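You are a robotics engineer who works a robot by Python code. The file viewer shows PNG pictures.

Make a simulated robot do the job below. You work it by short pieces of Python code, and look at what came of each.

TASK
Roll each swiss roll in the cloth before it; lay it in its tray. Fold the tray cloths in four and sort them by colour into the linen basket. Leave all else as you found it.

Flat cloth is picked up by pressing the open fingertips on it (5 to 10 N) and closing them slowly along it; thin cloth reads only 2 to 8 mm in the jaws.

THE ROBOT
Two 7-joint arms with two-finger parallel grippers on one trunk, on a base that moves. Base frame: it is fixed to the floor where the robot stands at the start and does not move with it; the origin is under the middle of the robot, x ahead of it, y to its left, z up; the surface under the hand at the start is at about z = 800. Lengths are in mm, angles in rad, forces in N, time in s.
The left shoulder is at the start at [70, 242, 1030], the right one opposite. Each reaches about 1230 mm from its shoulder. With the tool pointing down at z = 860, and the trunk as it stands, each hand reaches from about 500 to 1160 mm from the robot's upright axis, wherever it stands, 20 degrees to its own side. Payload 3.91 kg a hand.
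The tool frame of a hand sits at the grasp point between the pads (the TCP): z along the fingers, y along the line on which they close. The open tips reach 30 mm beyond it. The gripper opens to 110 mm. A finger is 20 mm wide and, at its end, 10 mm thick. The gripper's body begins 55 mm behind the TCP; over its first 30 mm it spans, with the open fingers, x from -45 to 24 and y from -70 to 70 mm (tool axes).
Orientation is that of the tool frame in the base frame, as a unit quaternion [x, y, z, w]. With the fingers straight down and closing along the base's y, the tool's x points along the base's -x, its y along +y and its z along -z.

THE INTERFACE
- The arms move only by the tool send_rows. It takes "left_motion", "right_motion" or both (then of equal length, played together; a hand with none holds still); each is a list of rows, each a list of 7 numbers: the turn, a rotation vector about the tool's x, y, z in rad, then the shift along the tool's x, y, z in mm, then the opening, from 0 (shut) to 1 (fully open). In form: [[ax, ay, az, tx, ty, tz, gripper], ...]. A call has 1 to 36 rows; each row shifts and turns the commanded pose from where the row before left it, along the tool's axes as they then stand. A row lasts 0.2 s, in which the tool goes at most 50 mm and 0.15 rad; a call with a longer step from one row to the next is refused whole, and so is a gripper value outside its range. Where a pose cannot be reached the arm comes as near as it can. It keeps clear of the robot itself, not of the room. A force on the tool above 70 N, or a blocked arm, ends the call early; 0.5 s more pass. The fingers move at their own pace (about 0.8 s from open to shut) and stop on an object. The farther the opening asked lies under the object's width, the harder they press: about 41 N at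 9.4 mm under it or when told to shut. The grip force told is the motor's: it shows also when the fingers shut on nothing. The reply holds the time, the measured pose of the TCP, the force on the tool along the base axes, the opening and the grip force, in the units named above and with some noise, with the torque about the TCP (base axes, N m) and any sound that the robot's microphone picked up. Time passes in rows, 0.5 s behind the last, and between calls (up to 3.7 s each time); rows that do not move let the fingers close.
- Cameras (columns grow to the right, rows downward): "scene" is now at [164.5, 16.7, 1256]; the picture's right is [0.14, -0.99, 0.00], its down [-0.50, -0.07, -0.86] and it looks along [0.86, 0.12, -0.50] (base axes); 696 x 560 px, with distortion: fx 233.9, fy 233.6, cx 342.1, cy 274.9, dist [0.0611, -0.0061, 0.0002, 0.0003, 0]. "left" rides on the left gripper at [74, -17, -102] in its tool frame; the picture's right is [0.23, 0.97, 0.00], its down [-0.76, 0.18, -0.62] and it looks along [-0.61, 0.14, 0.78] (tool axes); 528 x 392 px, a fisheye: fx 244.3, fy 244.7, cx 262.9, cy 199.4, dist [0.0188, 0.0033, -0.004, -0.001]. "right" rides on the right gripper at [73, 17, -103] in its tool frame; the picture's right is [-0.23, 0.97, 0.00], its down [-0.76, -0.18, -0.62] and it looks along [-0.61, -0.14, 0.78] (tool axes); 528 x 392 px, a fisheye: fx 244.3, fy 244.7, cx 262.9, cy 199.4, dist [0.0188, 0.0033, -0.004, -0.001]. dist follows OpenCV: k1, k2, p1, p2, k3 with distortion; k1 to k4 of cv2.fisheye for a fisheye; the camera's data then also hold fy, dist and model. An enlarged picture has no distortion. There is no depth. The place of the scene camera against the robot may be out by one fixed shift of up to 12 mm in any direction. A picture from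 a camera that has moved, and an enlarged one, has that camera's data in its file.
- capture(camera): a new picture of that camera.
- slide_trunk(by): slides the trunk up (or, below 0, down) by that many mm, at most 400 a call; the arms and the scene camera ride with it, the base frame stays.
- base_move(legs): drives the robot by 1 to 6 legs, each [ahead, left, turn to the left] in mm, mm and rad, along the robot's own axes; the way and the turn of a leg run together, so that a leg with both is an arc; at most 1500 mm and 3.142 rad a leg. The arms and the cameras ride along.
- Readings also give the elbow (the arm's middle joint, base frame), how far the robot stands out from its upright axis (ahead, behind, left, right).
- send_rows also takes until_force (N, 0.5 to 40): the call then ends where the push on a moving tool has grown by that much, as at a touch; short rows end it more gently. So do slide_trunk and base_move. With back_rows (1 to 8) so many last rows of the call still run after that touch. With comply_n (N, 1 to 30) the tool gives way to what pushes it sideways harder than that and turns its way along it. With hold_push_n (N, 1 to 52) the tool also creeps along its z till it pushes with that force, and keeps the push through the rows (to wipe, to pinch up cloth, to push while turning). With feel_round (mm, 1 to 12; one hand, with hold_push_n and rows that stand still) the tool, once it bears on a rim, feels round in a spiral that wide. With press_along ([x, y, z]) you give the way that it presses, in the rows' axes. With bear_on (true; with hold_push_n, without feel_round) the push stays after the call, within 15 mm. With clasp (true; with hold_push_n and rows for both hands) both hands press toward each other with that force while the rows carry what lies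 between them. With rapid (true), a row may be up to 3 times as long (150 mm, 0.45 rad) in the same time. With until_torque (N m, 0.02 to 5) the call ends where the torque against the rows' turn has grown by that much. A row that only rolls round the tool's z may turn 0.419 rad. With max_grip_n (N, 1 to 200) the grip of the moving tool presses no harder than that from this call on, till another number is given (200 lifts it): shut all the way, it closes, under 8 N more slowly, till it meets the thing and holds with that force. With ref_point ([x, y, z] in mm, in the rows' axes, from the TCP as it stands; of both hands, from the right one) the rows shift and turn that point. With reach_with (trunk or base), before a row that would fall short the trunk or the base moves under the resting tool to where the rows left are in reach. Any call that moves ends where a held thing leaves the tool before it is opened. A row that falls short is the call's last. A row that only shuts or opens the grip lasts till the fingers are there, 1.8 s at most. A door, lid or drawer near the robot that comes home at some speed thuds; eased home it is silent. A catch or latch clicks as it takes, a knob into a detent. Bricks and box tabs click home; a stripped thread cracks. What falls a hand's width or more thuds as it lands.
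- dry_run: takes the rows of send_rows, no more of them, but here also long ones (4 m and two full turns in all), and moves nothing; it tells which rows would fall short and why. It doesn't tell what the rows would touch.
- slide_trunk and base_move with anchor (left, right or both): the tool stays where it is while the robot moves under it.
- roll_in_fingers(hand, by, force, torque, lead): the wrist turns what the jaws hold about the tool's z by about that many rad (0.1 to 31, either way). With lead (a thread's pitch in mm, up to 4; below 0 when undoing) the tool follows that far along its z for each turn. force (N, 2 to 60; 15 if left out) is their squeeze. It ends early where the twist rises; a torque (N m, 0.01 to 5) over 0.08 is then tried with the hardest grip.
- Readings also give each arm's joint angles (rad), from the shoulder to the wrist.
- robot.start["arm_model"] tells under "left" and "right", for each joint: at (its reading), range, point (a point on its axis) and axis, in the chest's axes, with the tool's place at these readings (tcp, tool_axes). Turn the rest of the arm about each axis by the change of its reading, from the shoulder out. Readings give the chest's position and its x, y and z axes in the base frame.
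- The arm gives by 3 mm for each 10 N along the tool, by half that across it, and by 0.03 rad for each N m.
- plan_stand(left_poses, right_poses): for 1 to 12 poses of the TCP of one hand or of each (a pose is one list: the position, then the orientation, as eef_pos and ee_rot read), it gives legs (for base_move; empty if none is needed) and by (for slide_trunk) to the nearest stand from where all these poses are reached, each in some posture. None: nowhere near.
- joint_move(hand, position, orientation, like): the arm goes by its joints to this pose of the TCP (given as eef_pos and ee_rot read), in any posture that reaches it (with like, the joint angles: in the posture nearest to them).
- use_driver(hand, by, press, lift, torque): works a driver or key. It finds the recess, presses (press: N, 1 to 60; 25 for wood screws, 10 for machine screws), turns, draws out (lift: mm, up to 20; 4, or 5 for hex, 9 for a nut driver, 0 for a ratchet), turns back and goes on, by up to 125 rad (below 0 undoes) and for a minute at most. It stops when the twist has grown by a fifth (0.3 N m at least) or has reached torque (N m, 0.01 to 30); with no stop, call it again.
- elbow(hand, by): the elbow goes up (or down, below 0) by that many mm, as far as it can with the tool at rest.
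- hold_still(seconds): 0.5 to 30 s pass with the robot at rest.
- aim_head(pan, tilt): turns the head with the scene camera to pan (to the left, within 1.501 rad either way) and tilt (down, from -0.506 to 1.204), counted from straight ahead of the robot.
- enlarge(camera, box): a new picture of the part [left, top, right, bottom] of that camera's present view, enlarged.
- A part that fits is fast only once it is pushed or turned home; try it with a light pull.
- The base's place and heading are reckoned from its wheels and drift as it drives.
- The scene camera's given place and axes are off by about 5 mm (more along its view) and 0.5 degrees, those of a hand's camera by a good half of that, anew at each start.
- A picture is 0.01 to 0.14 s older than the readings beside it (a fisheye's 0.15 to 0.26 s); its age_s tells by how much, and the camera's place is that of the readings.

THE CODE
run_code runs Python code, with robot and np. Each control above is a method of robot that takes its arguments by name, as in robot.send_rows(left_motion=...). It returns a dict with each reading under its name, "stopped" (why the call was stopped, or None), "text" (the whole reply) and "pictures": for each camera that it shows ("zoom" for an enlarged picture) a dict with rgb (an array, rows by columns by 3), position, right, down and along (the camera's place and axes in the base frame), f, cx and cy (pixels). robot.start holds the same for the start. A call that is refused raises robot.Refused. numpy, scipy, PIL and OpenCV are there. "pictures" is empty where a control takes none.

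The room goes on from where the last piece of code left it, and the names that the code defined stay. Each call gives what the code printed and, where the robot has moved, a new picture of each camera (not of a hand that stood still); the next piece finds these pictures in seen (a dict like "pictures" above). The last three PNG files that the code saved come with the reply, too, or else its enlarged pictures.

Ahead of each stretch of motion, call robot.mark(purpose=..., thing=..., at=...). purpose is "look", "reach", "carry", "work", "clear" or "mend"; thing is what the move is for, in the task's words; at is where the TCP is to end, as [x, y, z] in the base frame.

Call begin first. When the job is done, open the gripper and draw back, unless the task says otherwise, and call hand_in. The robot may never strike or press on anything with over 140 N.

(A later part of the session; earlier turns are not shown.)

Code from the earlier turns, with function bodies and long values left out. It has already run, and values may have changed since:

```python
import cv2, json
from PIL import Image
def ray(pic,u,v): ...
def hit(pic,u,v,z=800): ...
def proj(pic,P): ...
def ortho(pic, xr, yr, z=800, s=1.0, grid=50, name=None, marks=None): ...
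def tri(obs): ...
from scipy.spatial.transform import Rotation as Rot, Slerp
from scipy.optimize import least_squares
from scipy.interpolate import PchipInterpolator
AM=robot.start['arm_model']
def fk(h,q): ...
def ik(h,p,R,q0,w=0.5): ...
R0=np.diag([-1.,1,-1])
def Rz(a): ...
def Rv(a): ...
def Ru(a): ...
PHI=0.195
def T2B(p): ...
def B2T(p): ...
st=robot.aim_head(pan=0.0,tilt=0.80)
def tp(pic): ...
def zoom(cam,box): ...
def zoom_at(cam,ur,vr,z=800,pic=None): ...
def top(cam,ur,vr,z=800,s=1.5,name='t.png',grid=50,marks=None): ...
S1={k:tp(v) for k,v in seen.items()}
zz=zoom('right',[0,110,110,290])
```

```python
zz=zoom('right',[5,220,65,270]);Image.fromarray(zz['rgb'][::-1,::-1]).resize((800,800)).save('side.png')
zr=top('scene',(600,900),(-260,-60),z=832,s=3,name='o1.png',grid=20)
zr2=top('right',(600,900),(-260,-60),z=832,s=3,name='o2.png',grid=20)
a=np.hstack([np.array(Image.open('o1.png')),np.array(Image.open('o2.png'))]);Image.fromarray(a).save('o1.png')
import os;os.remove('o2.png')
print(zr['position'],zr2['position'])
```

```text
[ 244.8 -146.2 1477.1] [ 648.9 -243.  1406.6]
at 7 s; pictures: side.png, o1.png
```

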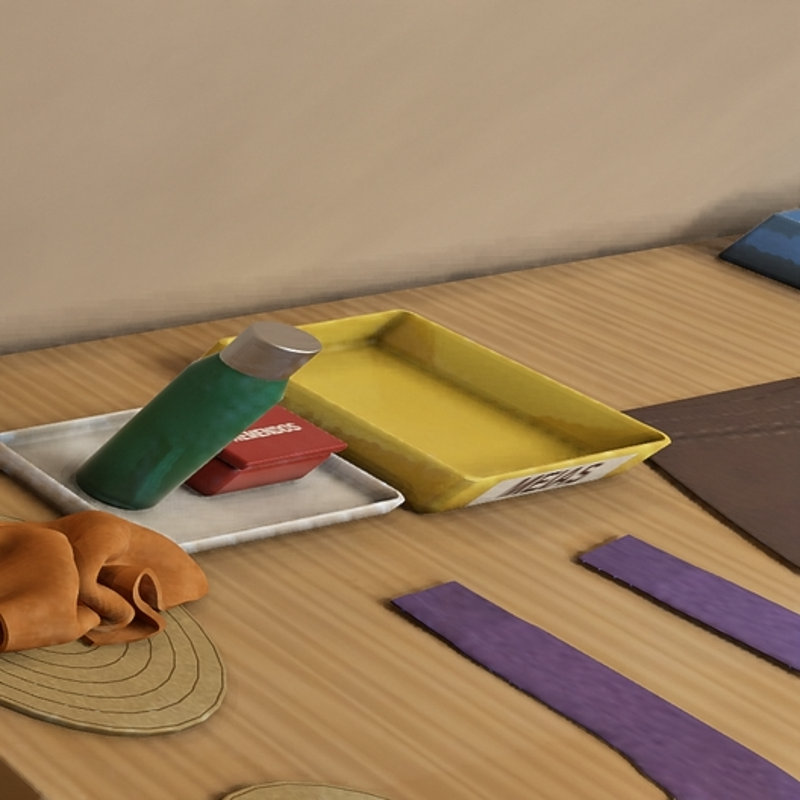

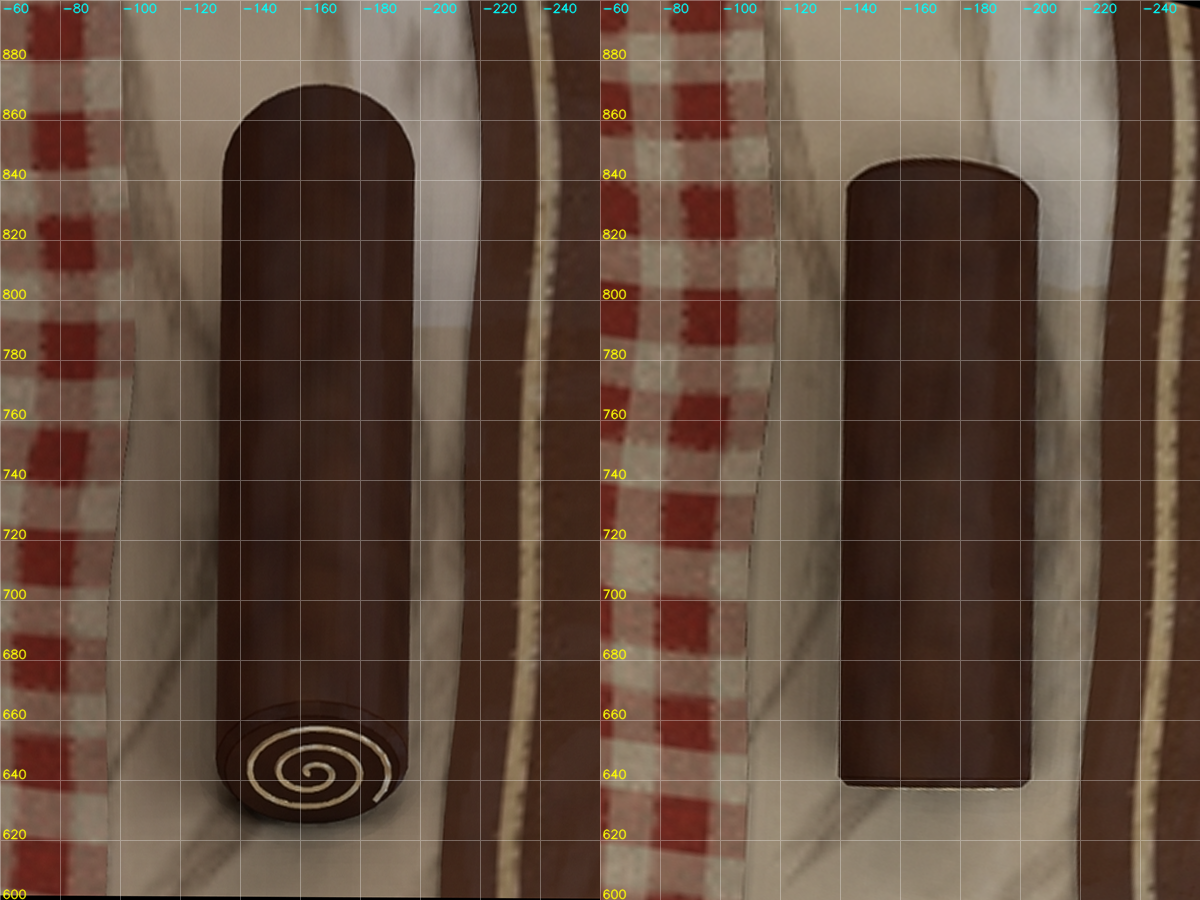

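```python
def Rof(x): return Rv(x[4])@Ru(x[5])@Rz(x[3])@R0
cmd={}
def meas(h,s=None,psi_ref=None):
    s=s or st
    p=B2T(s[h+'_eef_pos']);R=Rz(-PHI)@Rot.from_quat(s[h+'_ee_rot']).as_matrix()
    a,b,psi=Rot.from_matrix(R@R0.T).as_euler('YXZ')
    if psi_ref is None and h in cmd: psi_ref=cmd[h][3]
    if psi_ref is not None: psi=psi+2*np.pi*np.round((psi_ref-psi)/(2*np.pi))
    return np.r_[p,psi,a,b,s[h+'_width']/110]
def sync(*hs):
    for h in hs or ('left','right'):
        m=meas(h)
        if h in cmd: m[6]=cmd[h][6]
        else: m[6]=min(1,m[6])
        cmd[h]=m
KEYS=dict(u=0,v=1,z=2,psi=3,a=4,b=5,g=6)
def W(h,base=None,**k):
    x=(cmd[h] if base is None else base).copy()
    for n,val in k.items():
        if n[0]=='d': x[KEYS[n[1:]]]+=val
        else: x[KEYS[n]]=val
    return x
def seq(h,*ds):
    out=[];b=cmd[h]
    for d in ds:
        b=W(h,b,**d);out.append(b)
    return out
def torows(h,X):
    rows=[];x0=cmd[h]
    for x in X:
        Ra=Rof(x0);Rb=Rof(x)
        rows.append([float(t) for t in np.r_[Rot.from_matrix(Ra.T@Rb).as_rotvec(),Ra.T@(x[:3]-x0[:3]),np.clip(x[6],0,1)]]);x0=x
    return rows
def plan(wps,v=200,w=0.65,acc=2.0,gs=1.0):
    # wps: {hand:[poses]} same count; smooth path through them, eased at both ends
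    hs=list(wps);P={h:np.array([cmd[h]]+list(wps[h])) for h in hs}
    def dt(A):
        D=np.diff(A,axis=0)
        return np.maximum.reduce([np.linalg.norm(D[:,:3],axis=1)/v,np.linalg.norm(D[:,3:6],axis=1)/w,np.abs(D[:,6])/gs])
    s=np.r_[0,np.cumsum(np.maximum(np.max([dt(P[h]) for h in hs],axis=0),1e-3))]
    F={h:PchipInterpolator(s,P[h],axis=0) for h in hs}
    ss=np.linspace(0,s[-1],600)
    c=np.r_[0,np.cumsum(np.maximum(np.max([dt(F[h](ss)) for h in hs],axis=0),1e-7))]
    n=max(2,int(np.ceil(c[-1]/0.2+acc)))
    k=np.arange(n)+0.5;sp=np.minimum(1,np.minimum(k,n-k)/acc) if acc>0 else np.ones(n)
    f=np.cumsum(sp)/sp.sum()
    sq=np.interp(f*c[-1],c,ss)
    return {h:F[h](sq) for h in hs}
def show(hs=('left','right')):
    for h in hs:
        m=meas(h)
        print(h,m[:3],'ang',np.array2string(m[3:6],precision=2),'err',m[:3]-cmd[h][:3],'w',st[h+'_width'],'gf',st[h+'_grip_force'],'F',B2T(st[h+'_contact_force']),'q',np.array2string(np.array(st[h+'_joint angles']),precision=2))
def dry(X):
    n=len(next(iter(X.values())))
    idx=np.unique(np.r_[np.round(np.linspace(0,n-1,min(n,36))).astype(int)])
    return robot.dry_run(**{h+'_motion':torows(h,X[h][idx]) for h in X})['text']
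def play(X,check=True,quiet=False,**kw):
    global st
    X={h:np.array(X[h]) for h in X}
    n=len(next(iter(X.values())))
    if check:
        t=dry(X)
        if 'fall short' in t and 'would fall short' in t: raise RuntimeError(t)
    nc=int(np.ceil(n/36));b=np.round(np.linspace(0,n,nc+1)).astype(int)
    for i,j in zip(b[:-1],b[1:]):
        st=robot.send_rows(**{h+'_motion':torows(h,X[h][i:j]) for h in X},**kw)
        for h in X: cmd[h]=X[h][j-1].copy()
        extra=[l for l in st['text'].split('\n') if not l.startswith(('left_','right_','time_s','trunk travel','robot x','stands out','chest','head pan'))]
        if extra: print('  >>',' | '.join(extra))
        if st['stopped']:
            print('STOPPED',st['stopped']);sync(*X.keys());break
    if not quiet: print('t',st['time_s'],'rows',n);show(list(X))
    return st
def go(L=None,R=None,v=200,w=0.65,acc=2.0,gs=1.0,**kw):
    wps={}
    if L is not None: wps['left']=seq('left',*L)
    if R is not None: wps['right']=seq('right',*R)
    return play(plan(wps,v,w,acc,gs),**kw)
def mark(p,thing,at): robot.mark(purpose=p,thing=thing,at=[float(round(t)) for t in T2B(at[:3])])
sync();print(cmd)
X=plan({'right':seq('right',dict(u=740,v=-170,z=925,psi=0,a=0,b=0,g=0.87)),'left':seq('left',dict(u=640,v=130,z=1010,psi=0,a=0,b=0,g=0.45))})
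print(dry(X))
```

```text
{'left': array([ 799.1,  289.1, 1213.9,   -0. ,    0. ,    0. ,    1. ]), 'right': array([ 721.5, -262.2, 1303.3,   -0. ,    0. ,    0. ,    1. ])}
every row is in reach
at 7 s; pictures: scene
```

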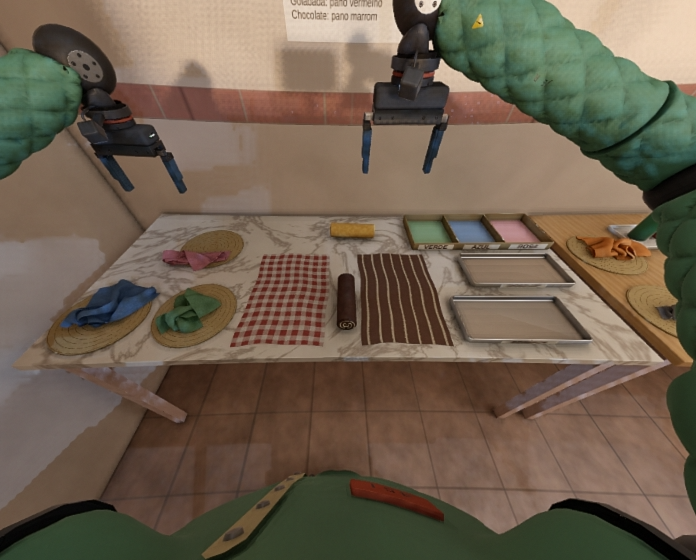

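```python
def dry(X):
    n=len(next(iter(X.values())))
    idx=np.unique(np.r_[np.round(np.linspace(0,n-1,min(n,36))).astype(int)])
    return robot.dry_run(**{h+'_motion':torows(h,X[h][idx]) for h in X})['text']
zy=[zoom_at(c,(1100,1280),(-330,-70),832) for c in ('scene','right','left')]
Image.fromarray(np.vstack([ortho(p,(1090,1250),(-340,-60),832,2,20) for p in zy])).save('y.png')
mark('reach','chocolate swiss roll',[740,-170,840])
play(X)
a=top('right',(560,900),(-520,-60),z=832,s=2,name='o1.png',grid=20)
```

```text
>> left joints allow a turn about the tool's z of: [4.189, -1.92] | right joints allow a turn about the tool's z of: [4.887, -1.222]
t 11.1 rows 12
right [ 738.4 -170.8  926.7] ang [ 0. -0. -0.] err [-1.6 -0.8  1.7] w 96.1 gf 0.1 F [ 0.7 -0.5  0.5] q [ 1.34  0.58 -1.62  1.98 -1.83  1.49 -1.73]
left [ 638.4  127.9 1012.5] ang [-0.    0.   -0.01] err [-1.6 -2.1  2.5] w 49.1 gf 0.0 F [-0.5  0.6  0. ] q [ 1.01  1.13 -1.12  2.34  1.36 -1.68  1.15]
at 11 s; pictures: scene, right, left, y.png, o1.png
```

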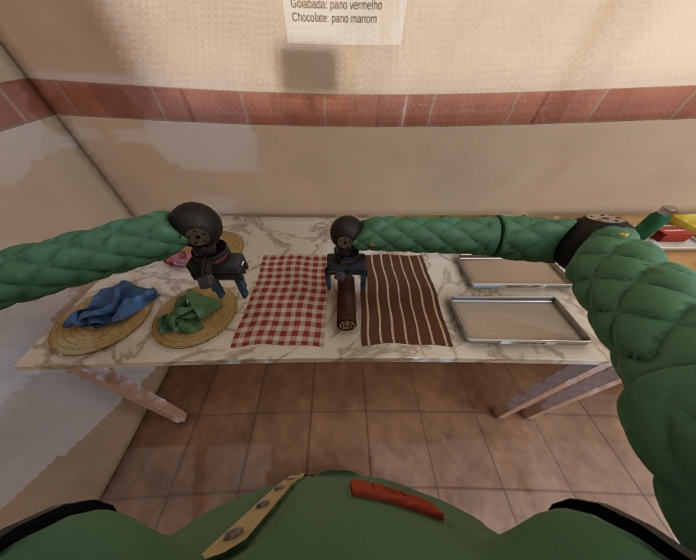

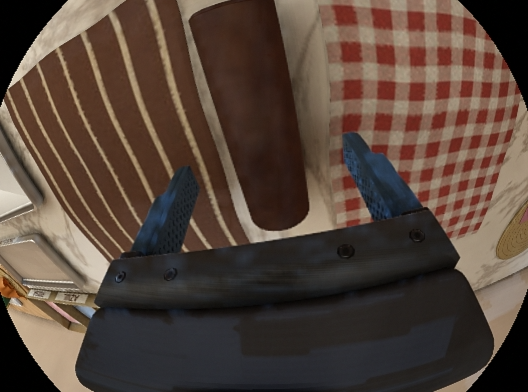

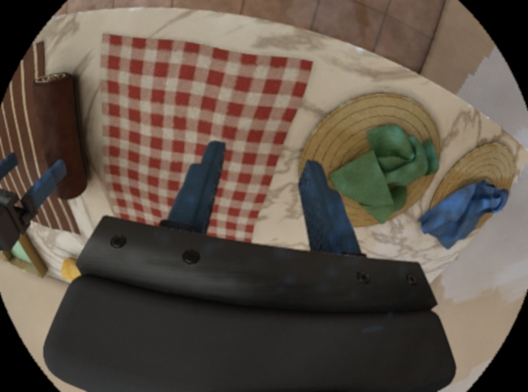

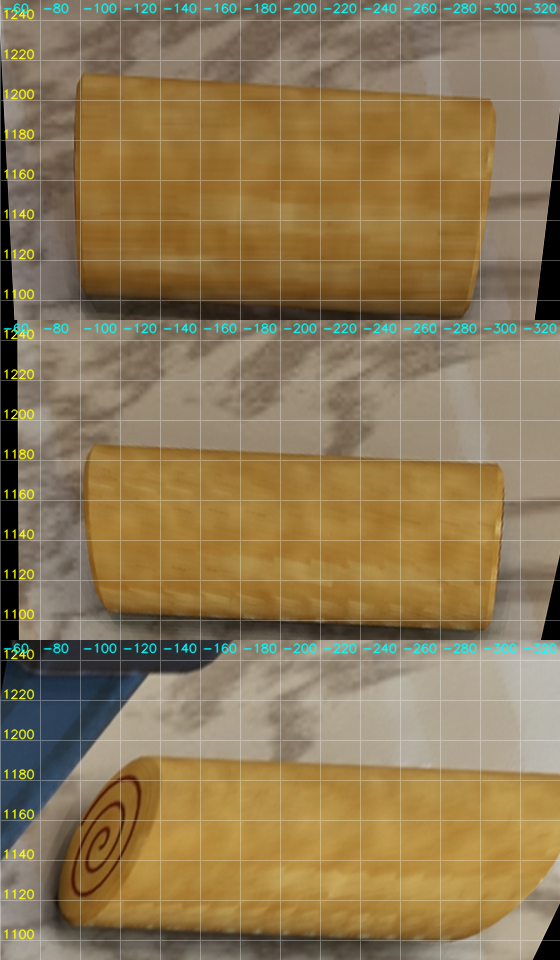

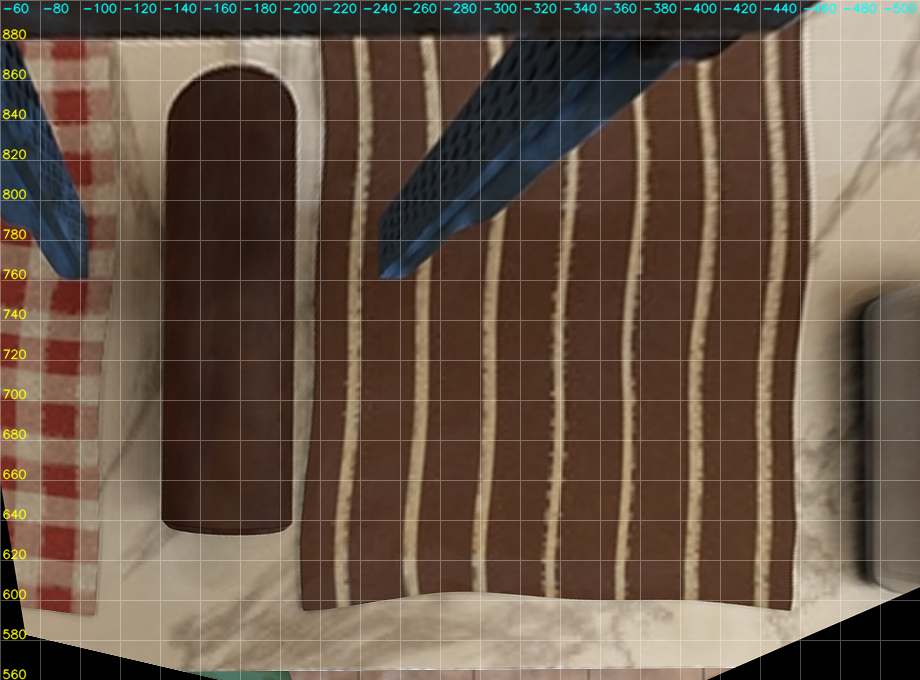

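```python
ortho(a,(560,900),(-540,-160),801,2,20,'o1.png')
go(R=[dict(u=738,v=-174,z=843)],v=120,quiet=True)
play({'right':[W('right',g=0)]},check=False,max_grip_n=10)
```

```text
>> right joints allow a turn about the tool's z of: [5.061, -1.222]
  >> right joints allow a turn about the tool's z of: [5.061, -1.222]
t 16.5 rows 1
right [ 737.4 -175.8  844.9] ang [-0.    0.   -0.01] err [-0.6 -1.8  1.9] w 53.3 gf 6.2 F [-0.1  0.3  0.2] q [ 1.25  0.57 -1.67  1.93 -1.93  1.42 -1.75]
at 16 s; pictures: scene, right, o1.png
```

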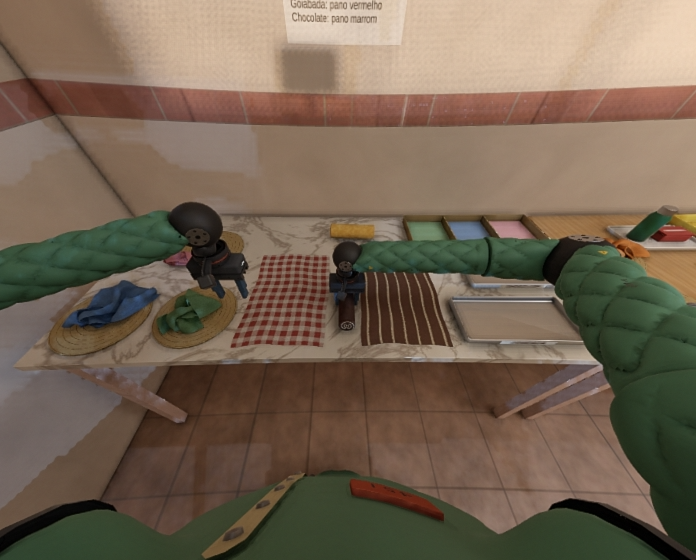

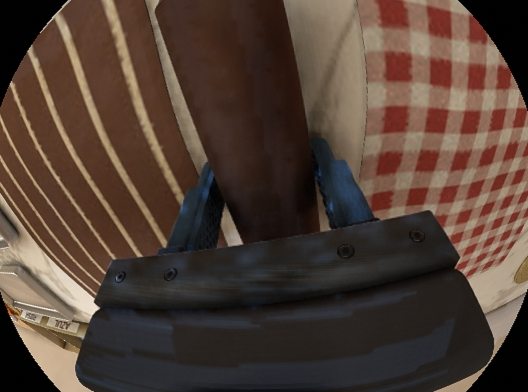

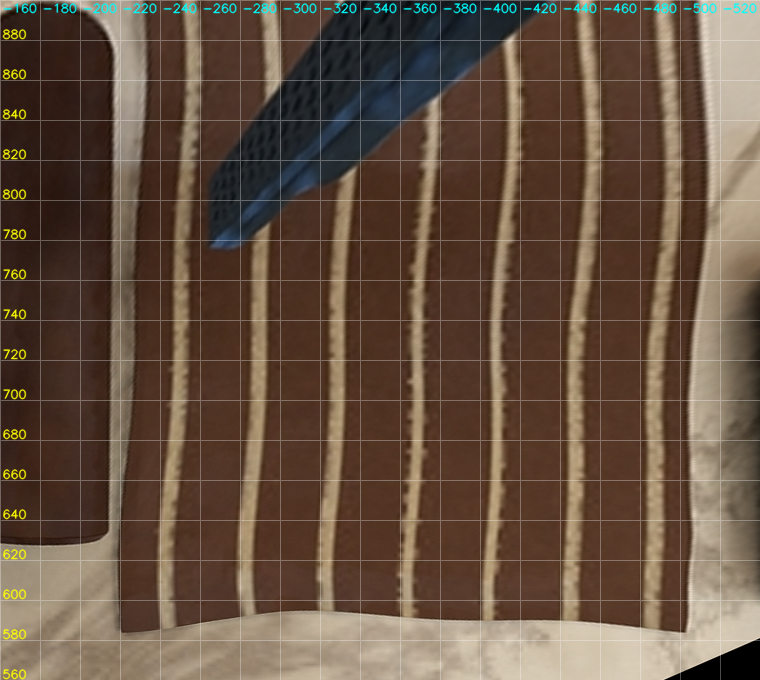

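```python
r=robot.enlarge(camera='right',box=[160,100,380,260]);print(r['text'])
r=robot.enlarge(camera='scene',box=[310,270,385,345])
```

```text
2.12 times; it has an f, cx and cy of its own
at 16 s; pictures: 040_zoom.png, 041_zoom.png
```

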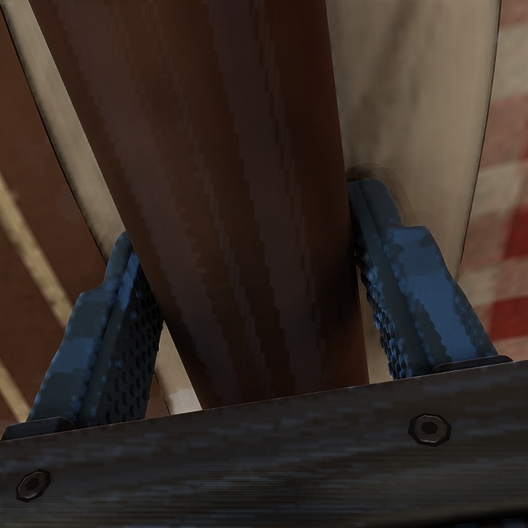

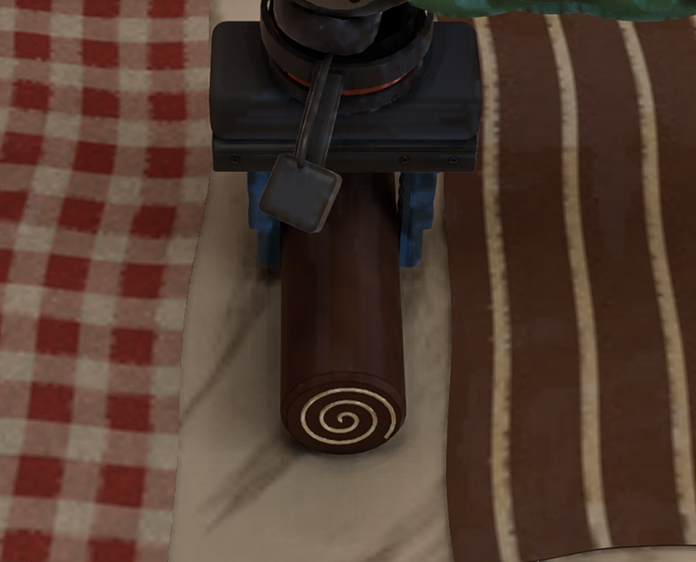

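```python
mark('carry','chocolate swiss roll',[762,-365,846])
go(R=[dict(dz=25),dict(u=748,v=-260,z=885,psi=-0.75),dict(u=762,v=-365,z=866,psi=-np.pi/2),dict(z=852)],v=150,w=0.6)
```

```text
>> right joints allow a turn about the tool's z of: [3.84, -2.443]
t 20.2 rows 17
right [ 759.9 -367.1  853.8] ang [-1.57 -0.   -0.  ] err [-2.1 -2.1  1.8] w 51.7 gf 6.7 F [ 0.1  0.1 -2.8] q [ 1.14  0.89 -1.5   1.97 -1.93  1.43 -0.48]
at 20 s; pictures: scene, right
```

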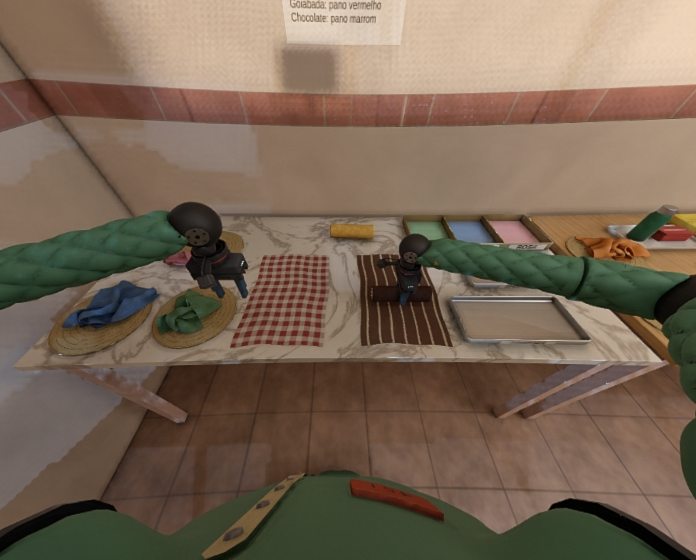

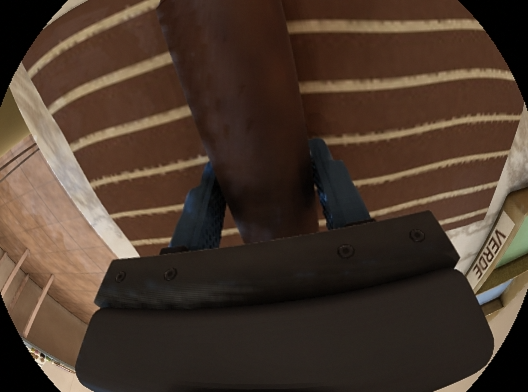

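```python
def ov(pic,pts,name=None,sc=1,col=(255,255,0)):
    im=np.ascontiguousarray(pic['rgb']).copy()
    if sc!=1: im=cv2.resize(im,None,fx=sc,fy=sc,interpolation=cv2.INTER_CUBIC)
    for u,v in proj(pic,pts): cv2.circle(im,(int(round(u*sc)),int(round(v*sc))),2,col,-1)
    if name: Image.fromarray(im).save(name)
    return im
def tips(h,w=None):
    m=meas(h);R=Rof(m);w=st[h+'_width'] if w is None else w
    return np.array([m[:3]+R@[x,s*w/2,z] for x in (-10,10) for s in(-1,1) for z in (30,15,0,-15,-30)])
zp=zoom('right',[160,100,380,260]);ov(zp,tips('right'),'o1.png',1.5)
go(R=[dict(z=844)],v=30,acc=1)
mark('clear','chocolate swiss roll',[762,-365,910])
play({'right':[W('right',g=g) for g in (0.55,0.62,0.72,0.8)]},check=False)
```

```text
>> right joints allow a turn about the tool's z of: [3.84, -2.443]
t 21.0 rows 3
right [ 759.3 -367.4  847.3] ang [-1.57 -0.   -0.  ] err [-2.7 -2.4  3.3] w 51.7 gf 6.6 F [-0.4  0.4 -3.1] q [ 1.13  0.89 -1.5   1.96 -1.94  1.42 -0.48]
  >> right joints allow a turn about the tool's z of: [3.84, -2.443]
t 22.8 rows 4
right [ 759.6 -365.9  846.5] ang [-1.57  0.   -0.  ] err [-2.4 -0.9  2.5] w 87.8 gf 0.2 F [-0.2 -0.3  0. ] q [ 1.13  0.88 -1.5   1.96 -1.94  1.43 -0.48]
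at 23 s; pictures: scene, right, o1.png
```

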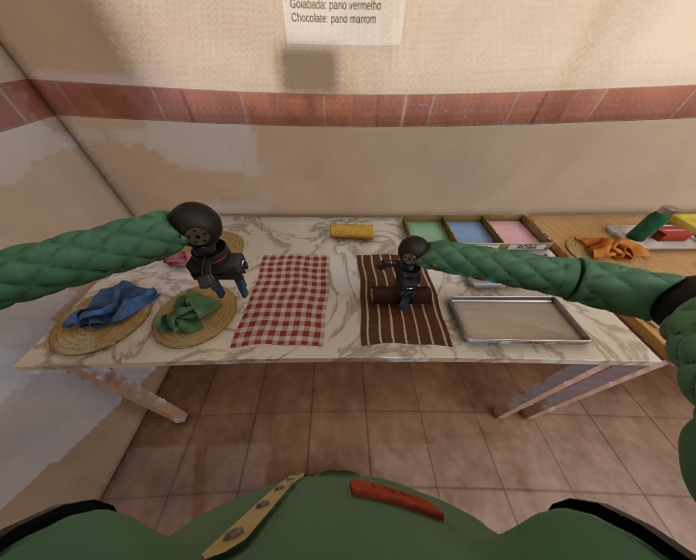

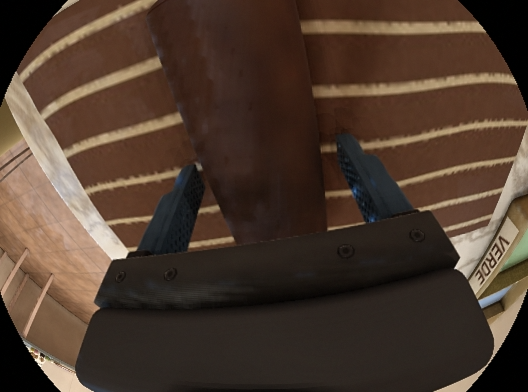

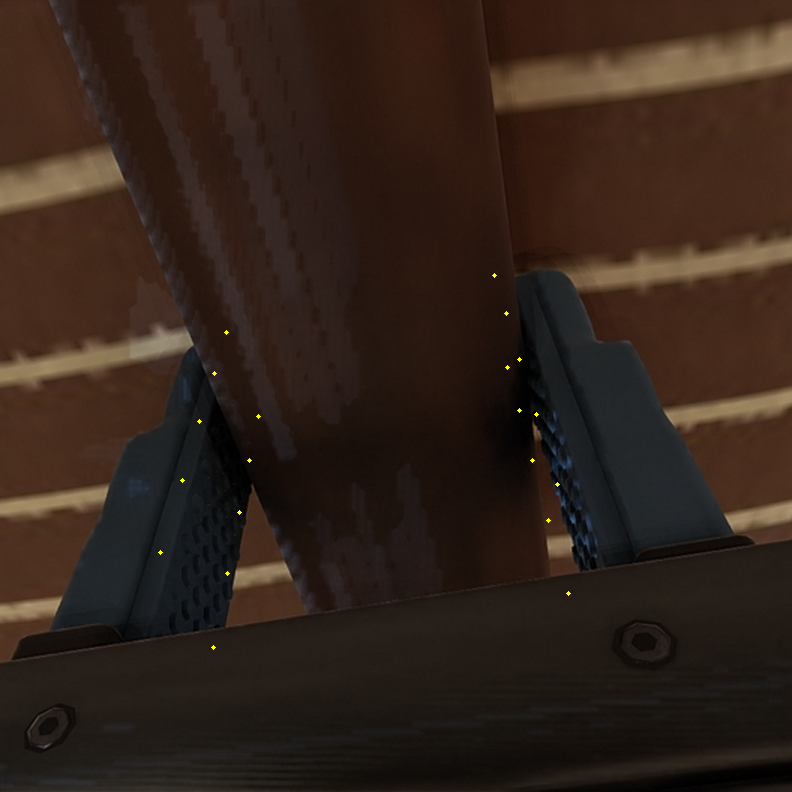

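```python
mark('reach','brown cloth',[597,-471,832])
go(R=[dict(z=905),dict(u=680,v=-440,z=915,psi=-0.7,g=0.55),dict(u=599,v=-470,z=862,psi=0,g=0.4)],
   L=[dict(dv=-40,dz=-20),dict(u=610,v=-120,z=930),dict(u=599,v=-251,z=860,g=0.4)])
def pair(ur,vrs,z=801,s=3,grid=10,name='o1.png',cams=('left','right')):
    ims=[];ps=[]
    for c,vr in zip(cams,vrs):
        p=zoom_at(c,ur,vr,z);ps.append(p)
        mk=[t for t in tips(c)[::5]] if c!='scene' else None
        ims.append(ortho(p,ur,vr,z,s,grid,None,mk))
    Image.fromarray(np.hstack(ims)).save(name);return ps
ps=pair((550,690),[(-330,-190),(-540,-400)],grid=20)
```

```text
>> left joints allow a turn about the tool's z of: [4.887, -1.571] | right joints allow a turn about the tool's z of: [5.061, -1.047]
t 27.4 rows 17
left [ 595.3 -252.5  864.2] ang [-0.  0.  0.] err [-3.7 -1.5  4.2] w 45.2 gf 0.0 F [0.4 0.7 0.4] q [ 0.97  0.36 -1.46  2.08  1.02 -1.73  1.64]
right [ 597.5 -470.8  864.5] ang [-0.  0. -0.] err [-1.5 -0.8  2.5] w 44.1 gf 0.1 F [ 1.  -0.7 -0.1] q [ 1.17  1.23 -1.66  2.31 -2.    1.33 -2.  ]
at 27 s; pictures: scene, right, left, o1.png
```

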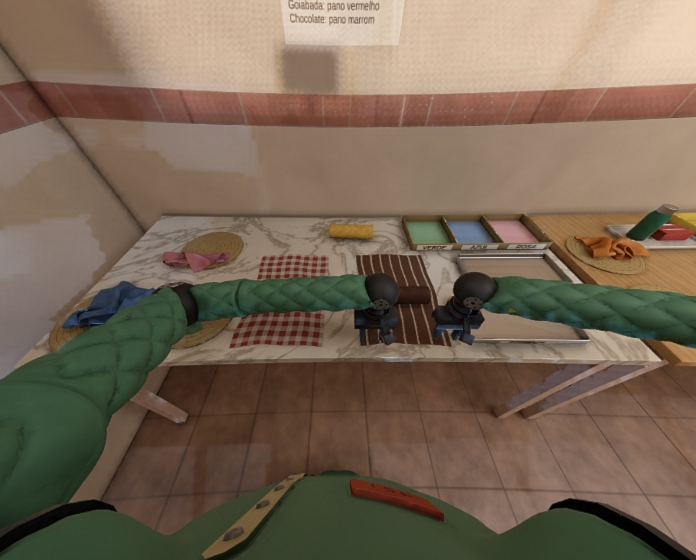

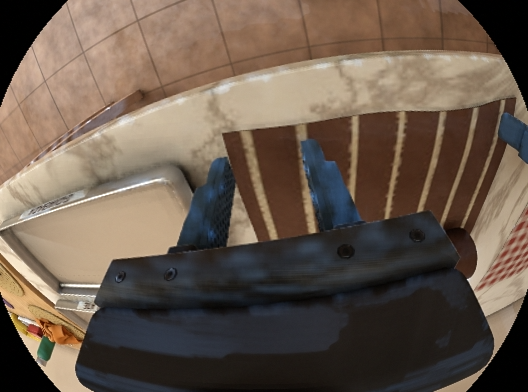

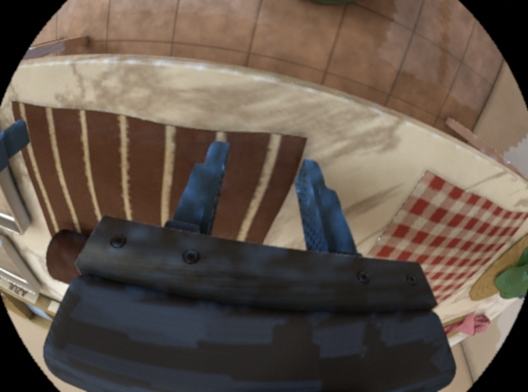

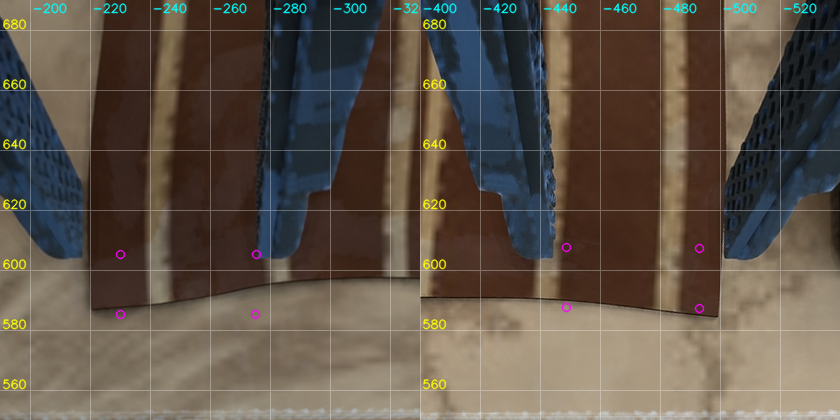

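```python
sync()
go(L=[dict(u=604,v=-254,z=836)],R=[dict(u=601,v=-467.5,z=836)],v=80,acc=1)
play({h:[cmd[h]]*4 for h in ('left','right')},check=False,hold_push_n=7)
```

```text
>> left joints allow a turn about the tool's z of: [4.887, -1.571] | right joints allow a turn about the tool's z of: [5.061, -1.047]
t 28.5 rows 3
left [ 604.3 -254.4  834.2] ang [-0. -0.  0.] err [ 0.3 -0.4 -1.8] w 45.2 gf 0.1 F [ 0.3 -0.2  0.4] q [ 0.95  0.36 -1.48  2.04  0.98 -1.7   1.61]
right [ 601.8 -468.7  835.8] ang [-0.  0. -0.] err [ 0.8 -1.2 -0.2] w 44.1 gf 0.0 F [0.4 0.2 1.5] q [ 1.13  1.2  -1.67  2.27 -2.04  1.3  -2.  ]
  >> left joints allow a turn about the tool's z of: [4.887, -1.571] | right joints allow a turn about the tool's z of: [5.061, -1.047]
t 29.5 rows 4
left [ 603.6 -253.7  831.3] ang [-0. -0.  0.] err [-0.4  0.3 -4.7] w 42.4 gf 1.3 F [ 0.4 -1.8  5.2] q [ 0.95  0.36 -1.48  2.03  0.98 -1.69  1.61]
right [ 600.7 -468.   831.3] ang [-0.  0. -0.] err [-0.3 -0.5 -4.7] w 44.0 gf 0.0 F [ 0.  -1.  10.9] q [ 1.13  1.19 -1.67  2.26 -2.05  1.29 -2.  ]
at 30 s; pictures: scene, right, left
```

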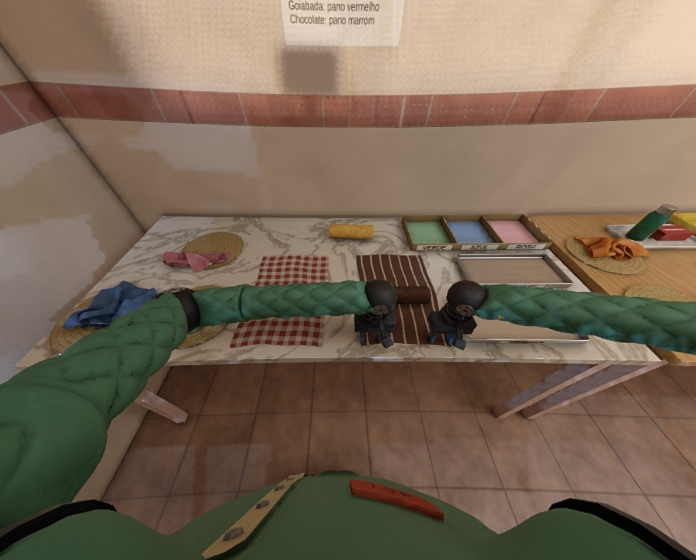

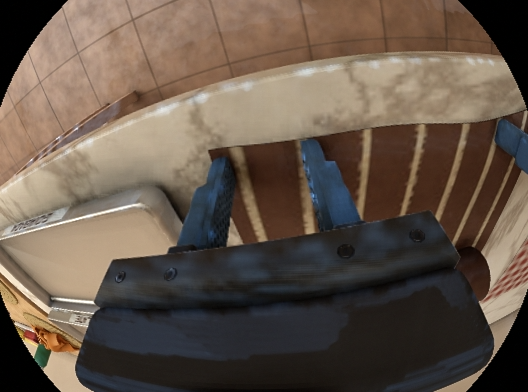

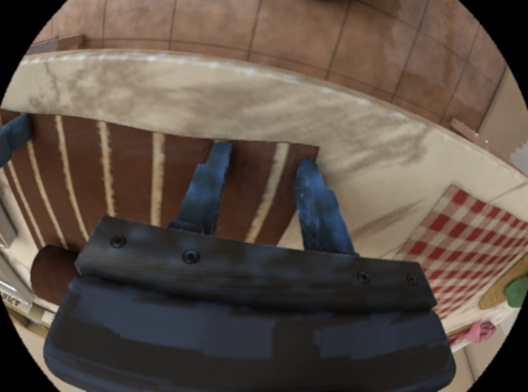

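```python
def filt(t): return [l for l in t.split('\n') if not l.startswith(('left_','right_','time_s','trunk travel','robot x','stands out','chest','head pan','left joints allow','right joints allow'))]
def play(X,check=True,quiet=False,**kw):
    global st
    X={h:np.array(X[h]) for h in X}
    n=len(next(iter(X.values())))
    if check:
        t=dry(X)
        if 'fall short' in t: raise RuntimeError(t)
    nc=int(np.ceil(n/36));b=np.round(np.linspace(0,n,nc+1)).astype(int)
    for i,j in zip(b[:-1],b[1:]):
        st=robot.send_rows(**{h+'_motion':torows(h,X[h][i:j]) for h in X},**kw)
        for h in X: cmd[h]=X[h][j-1].copy()
        extra=filt(st['text'])
        if extra: print('  >>',' | '.join(extra))
        if st['stopped']:
            print('STOPPED',st['stopped']);sync(*X.keys());break
    if not quiet: print('t',st['time_s'],'rows',n);show(list(X))
    return st
def pinch(shifts,n=10,push=7,grip=30):
    # shifts: {hand:(du,dv)} made while closing
    X={}
    for h,(du,dv) in shifts.items():
        g0=cmd[h][6]
        X[h]=[W(h,du=du*min(1,k/n),dv=dv*min(1,k/n),g=g0*max(0,1-k/n)) for k in range(1,n+3)]
    play(X,check=False,hold_push_n=push,max_grip_n=grip)
    sync(*shifts)
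sync()
mark('work','brown cloth',[601,-453,831])
pinch({'left':(0,-15),'right':(0,15)})
def hz(name='o1.png',box=(170,80,370,240),cams=('left','right')):
    ims=[zoom(c,box)['rgb'] for c in cams]
    Image.fromarray(np.hstack(ims)).save(name)
hz()
```

```text
t 32.1 rows 12
left [ 604.9 -268.   832.7] ang [-0.    0.01  0.01] err [1.3 0.7 1.4] w 6.1 gf 32.7 F [-0.   0.8  6.2] q [ 0.95  0.33 -1.48  2.01  0.98 -1.7   1.62]
right [ 601.5 -452.6  831.2] ang [ 0.  0. -0.] err [ 0.8  0.3 -0.1] w 6.4 gf 29.4 F [-0.7 -1.9  6.5] q [ 1.12  1.17 -1.67  2.26 -2.05  1.31 -1.98]
at 32 s; pictures: scene, right, left, o1.png
```

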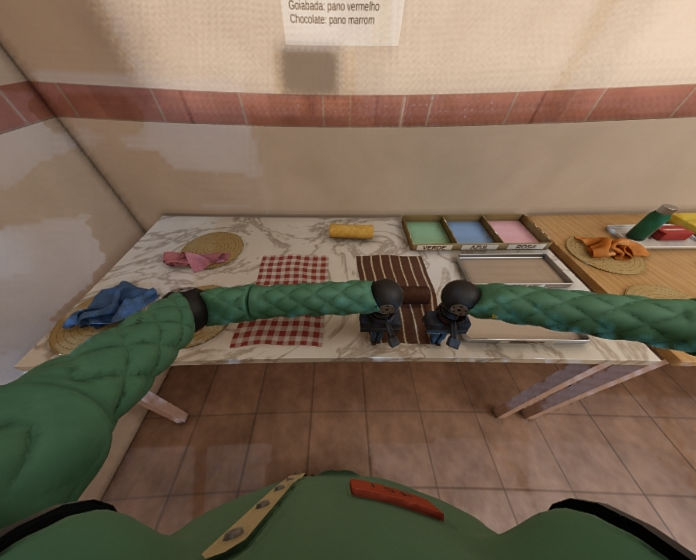

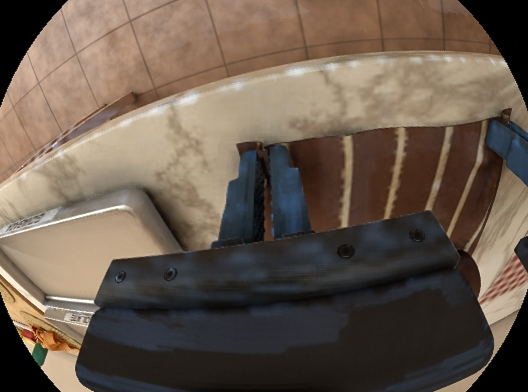

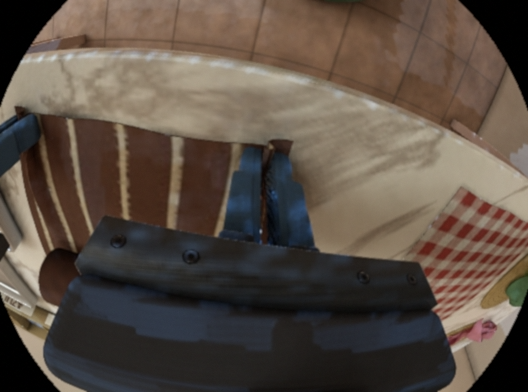

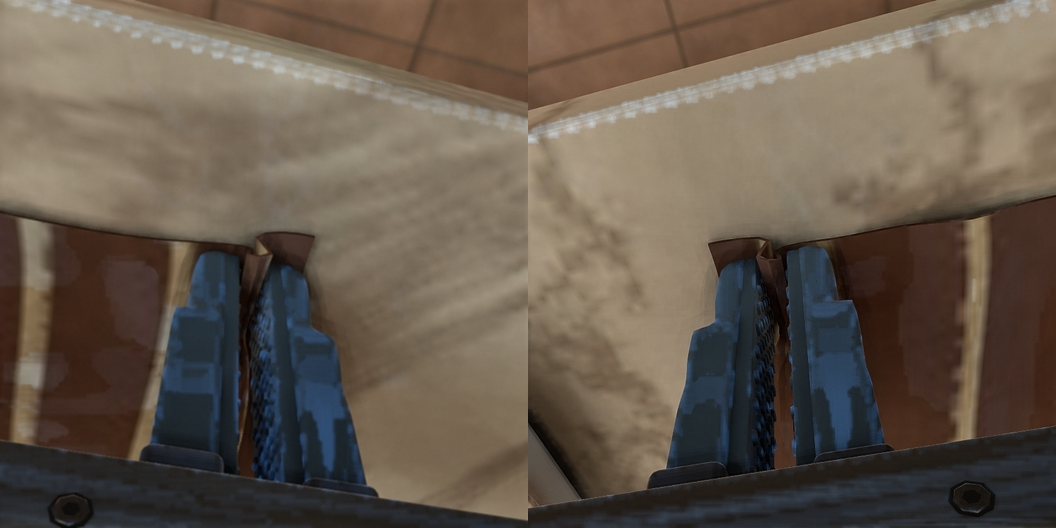

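```python
ps=pair((680,840),[(-340,-220),(-500,-380),(-500,-380)],z=833,grid=20,cams=('right','left','scene'))
```

```text
at 33 s; pictures: o1.png
```

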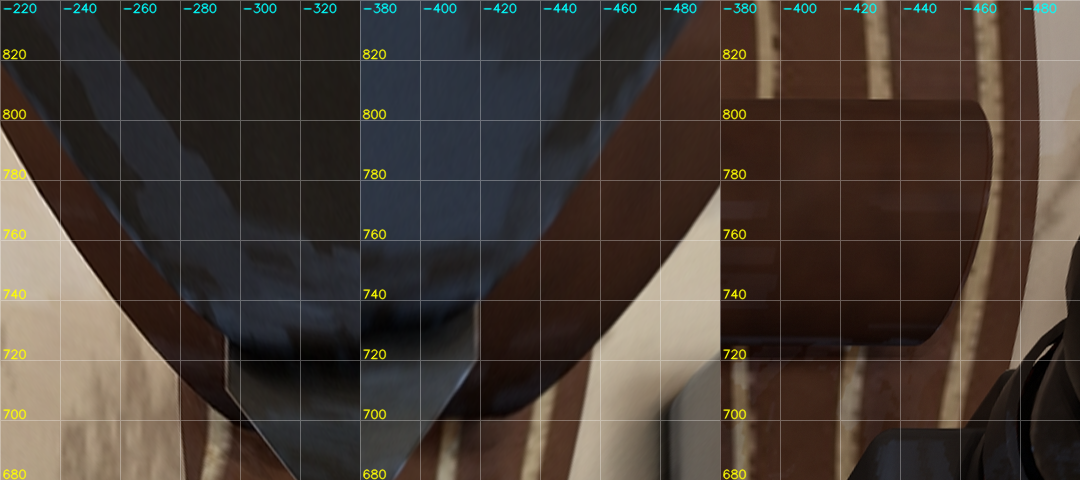

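```python
def flap(uc,zc=833):
    pts=[(-140,5,0.0),(-104,60,0.05),(-33,92,0.15),(28,72,0.28),(50,35,0.38),(50,8,0.4)]
    out=[dict(u=uc+x+25*np.sin(a),z=zc+z+25*np.cos(a),a=a,b=0) for x,z,a in pts]
    return out
mark('work','brown cloth',[820,-453,864])
f=flap(760)
go(L=f,R=f,v=110)
hz(box=(110,20,420,260))
```

```text
t 36.4 rows 17
left [ 818.1 -269.7  862. ] ang [ 0.    0.39 -0.  ] err [-1.6 -1.7 -2. ] w 6.0 gf 32.1 F [ 0.8 -0.1  1.2] q [ 1.09  0.22 -1.34  1.42  1.45 -1.75  1.18]
right [ 819.3 -454.7  860.6] ang [-0.   0.4  0. ] err [-0.4 -2.  -3.4] w 6.2 gf 29.3 F [-0.6  0.1  0.8] q [ 1.25  0.85 -1.57  1.64 -1.52  1.62 -2.36]
at 36 s; pictures: scene, right, left, o1.png
```

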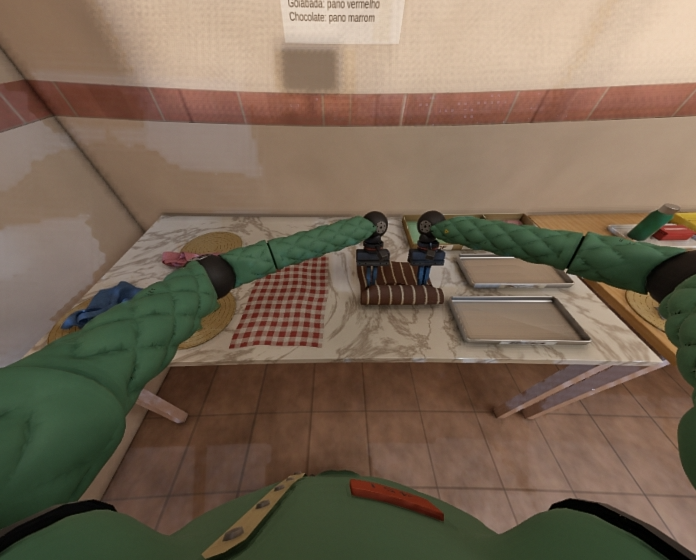

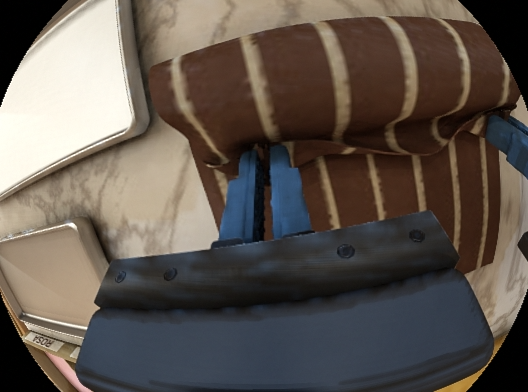

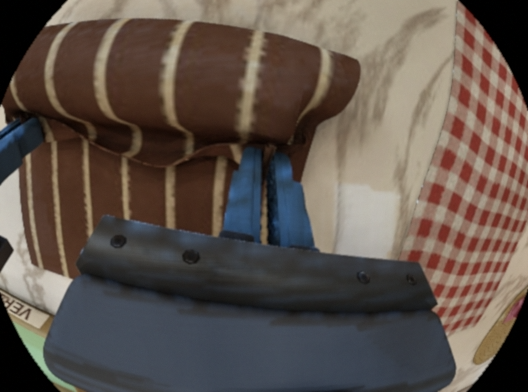

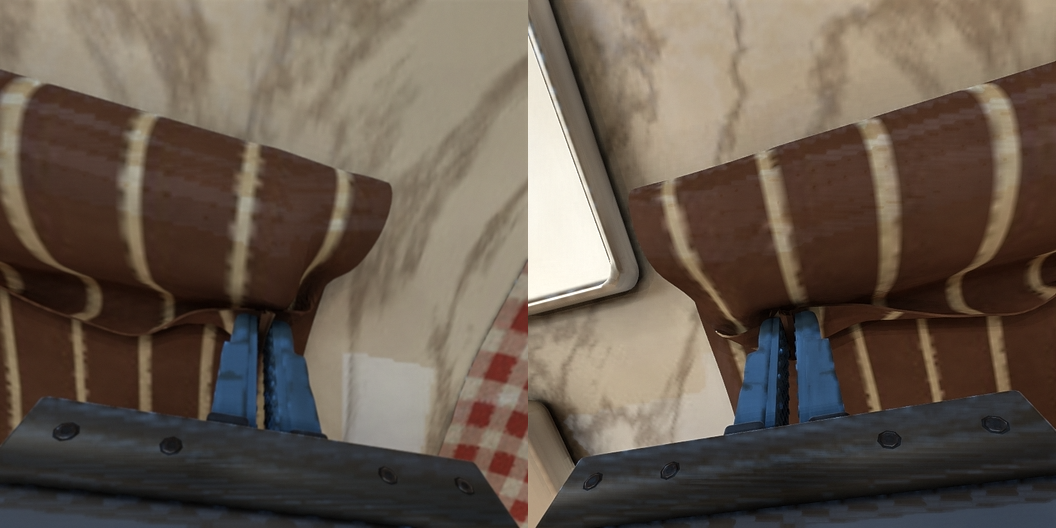

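```python
mark('clear','brown cloth',[850,-460,900])
n=6
X={'left':[W('left',dv=8*k/n,du=6*(k/n)**2,g=0.05+0.27*k/n) for k in range(1,n+1)],'right':[W('right',dv=-8*k/n,du=6*(k/n)**2,g=0.05+0.27*k/n) for k in range(1,n+1)]}
play(X,check=False,quiet=True)
go(L=[dict(du=25,dz=6),dict(du=10,dz=55,dv=20),dict(u=860,v=-90,z=960,a=0.1,psi=-0.3)],
   R=[dict(du=25,dz=6),dict(du=10,dz=55,psi=-0.15),dict(u=790,v=-375,z=935,a=0,psi=-1.57,g=0.95)],v=160)
ps=pair((690,880),[(-530,-200)],z=833,grid=20,cams=('right',))
```

```text
t 42.7 rows 17
left [860.1 -90.5 957. ] ang [-0.3  0.1 -0. ] err [ 0.1 -0.5 -3. ] w 35.0 gf 0.0 F [-0.  -0.7  0.2] q [ 1.24  0.56 -1.37  1.71  1.38 -1.66  0.83]
right [ 788.4 -375.   933.4] ang [-1.58  0.    0.  ] err [-1.6  0.  -1.6] w 104.3 gf 0.0 F [0.3 0.3 0.2] q [ 1.33  0.9  -1.56  1.97 -1.79  1.46 -0.49]
at 43 s; pictures: scene, right, left, o1.png
```

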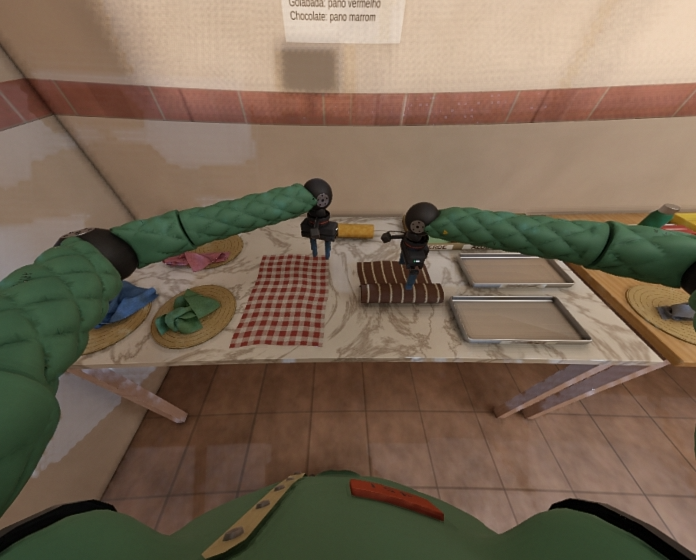

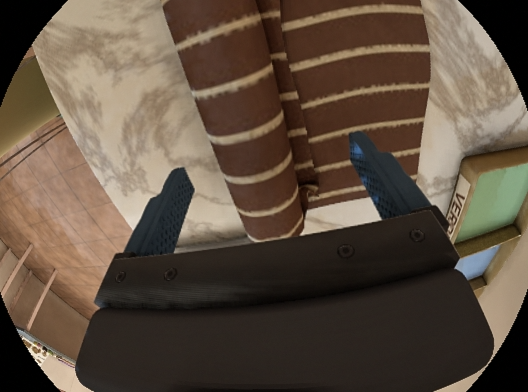

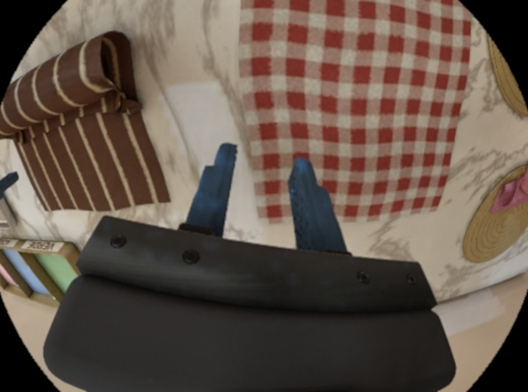

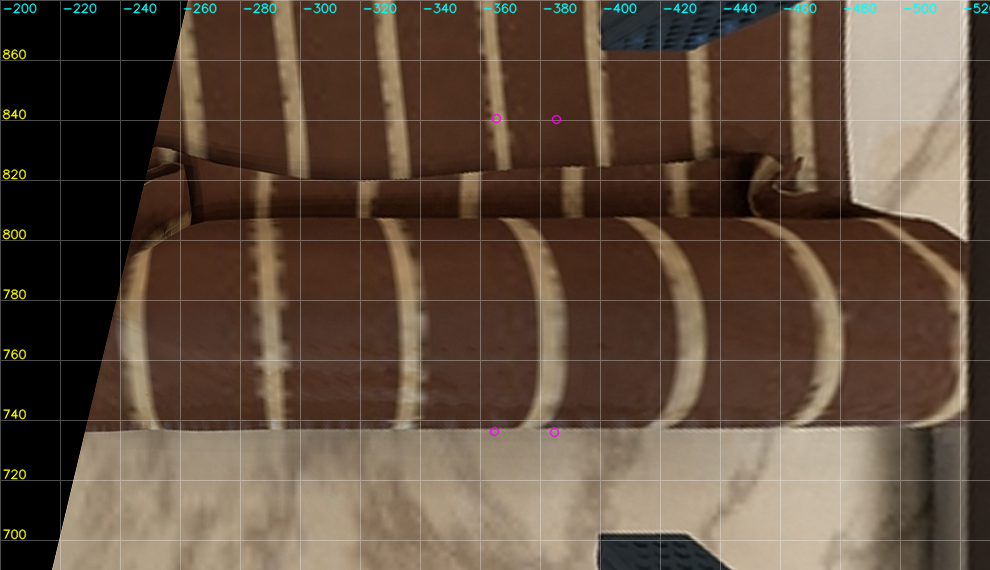

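```python
z=zoom('left',[30,10,190,150]);Image.fromarray(z['rgb'][::-1,::-1]).resize((800,800)).save('o1.png')
```

```text
at 43 s; pictures: o1.png
```

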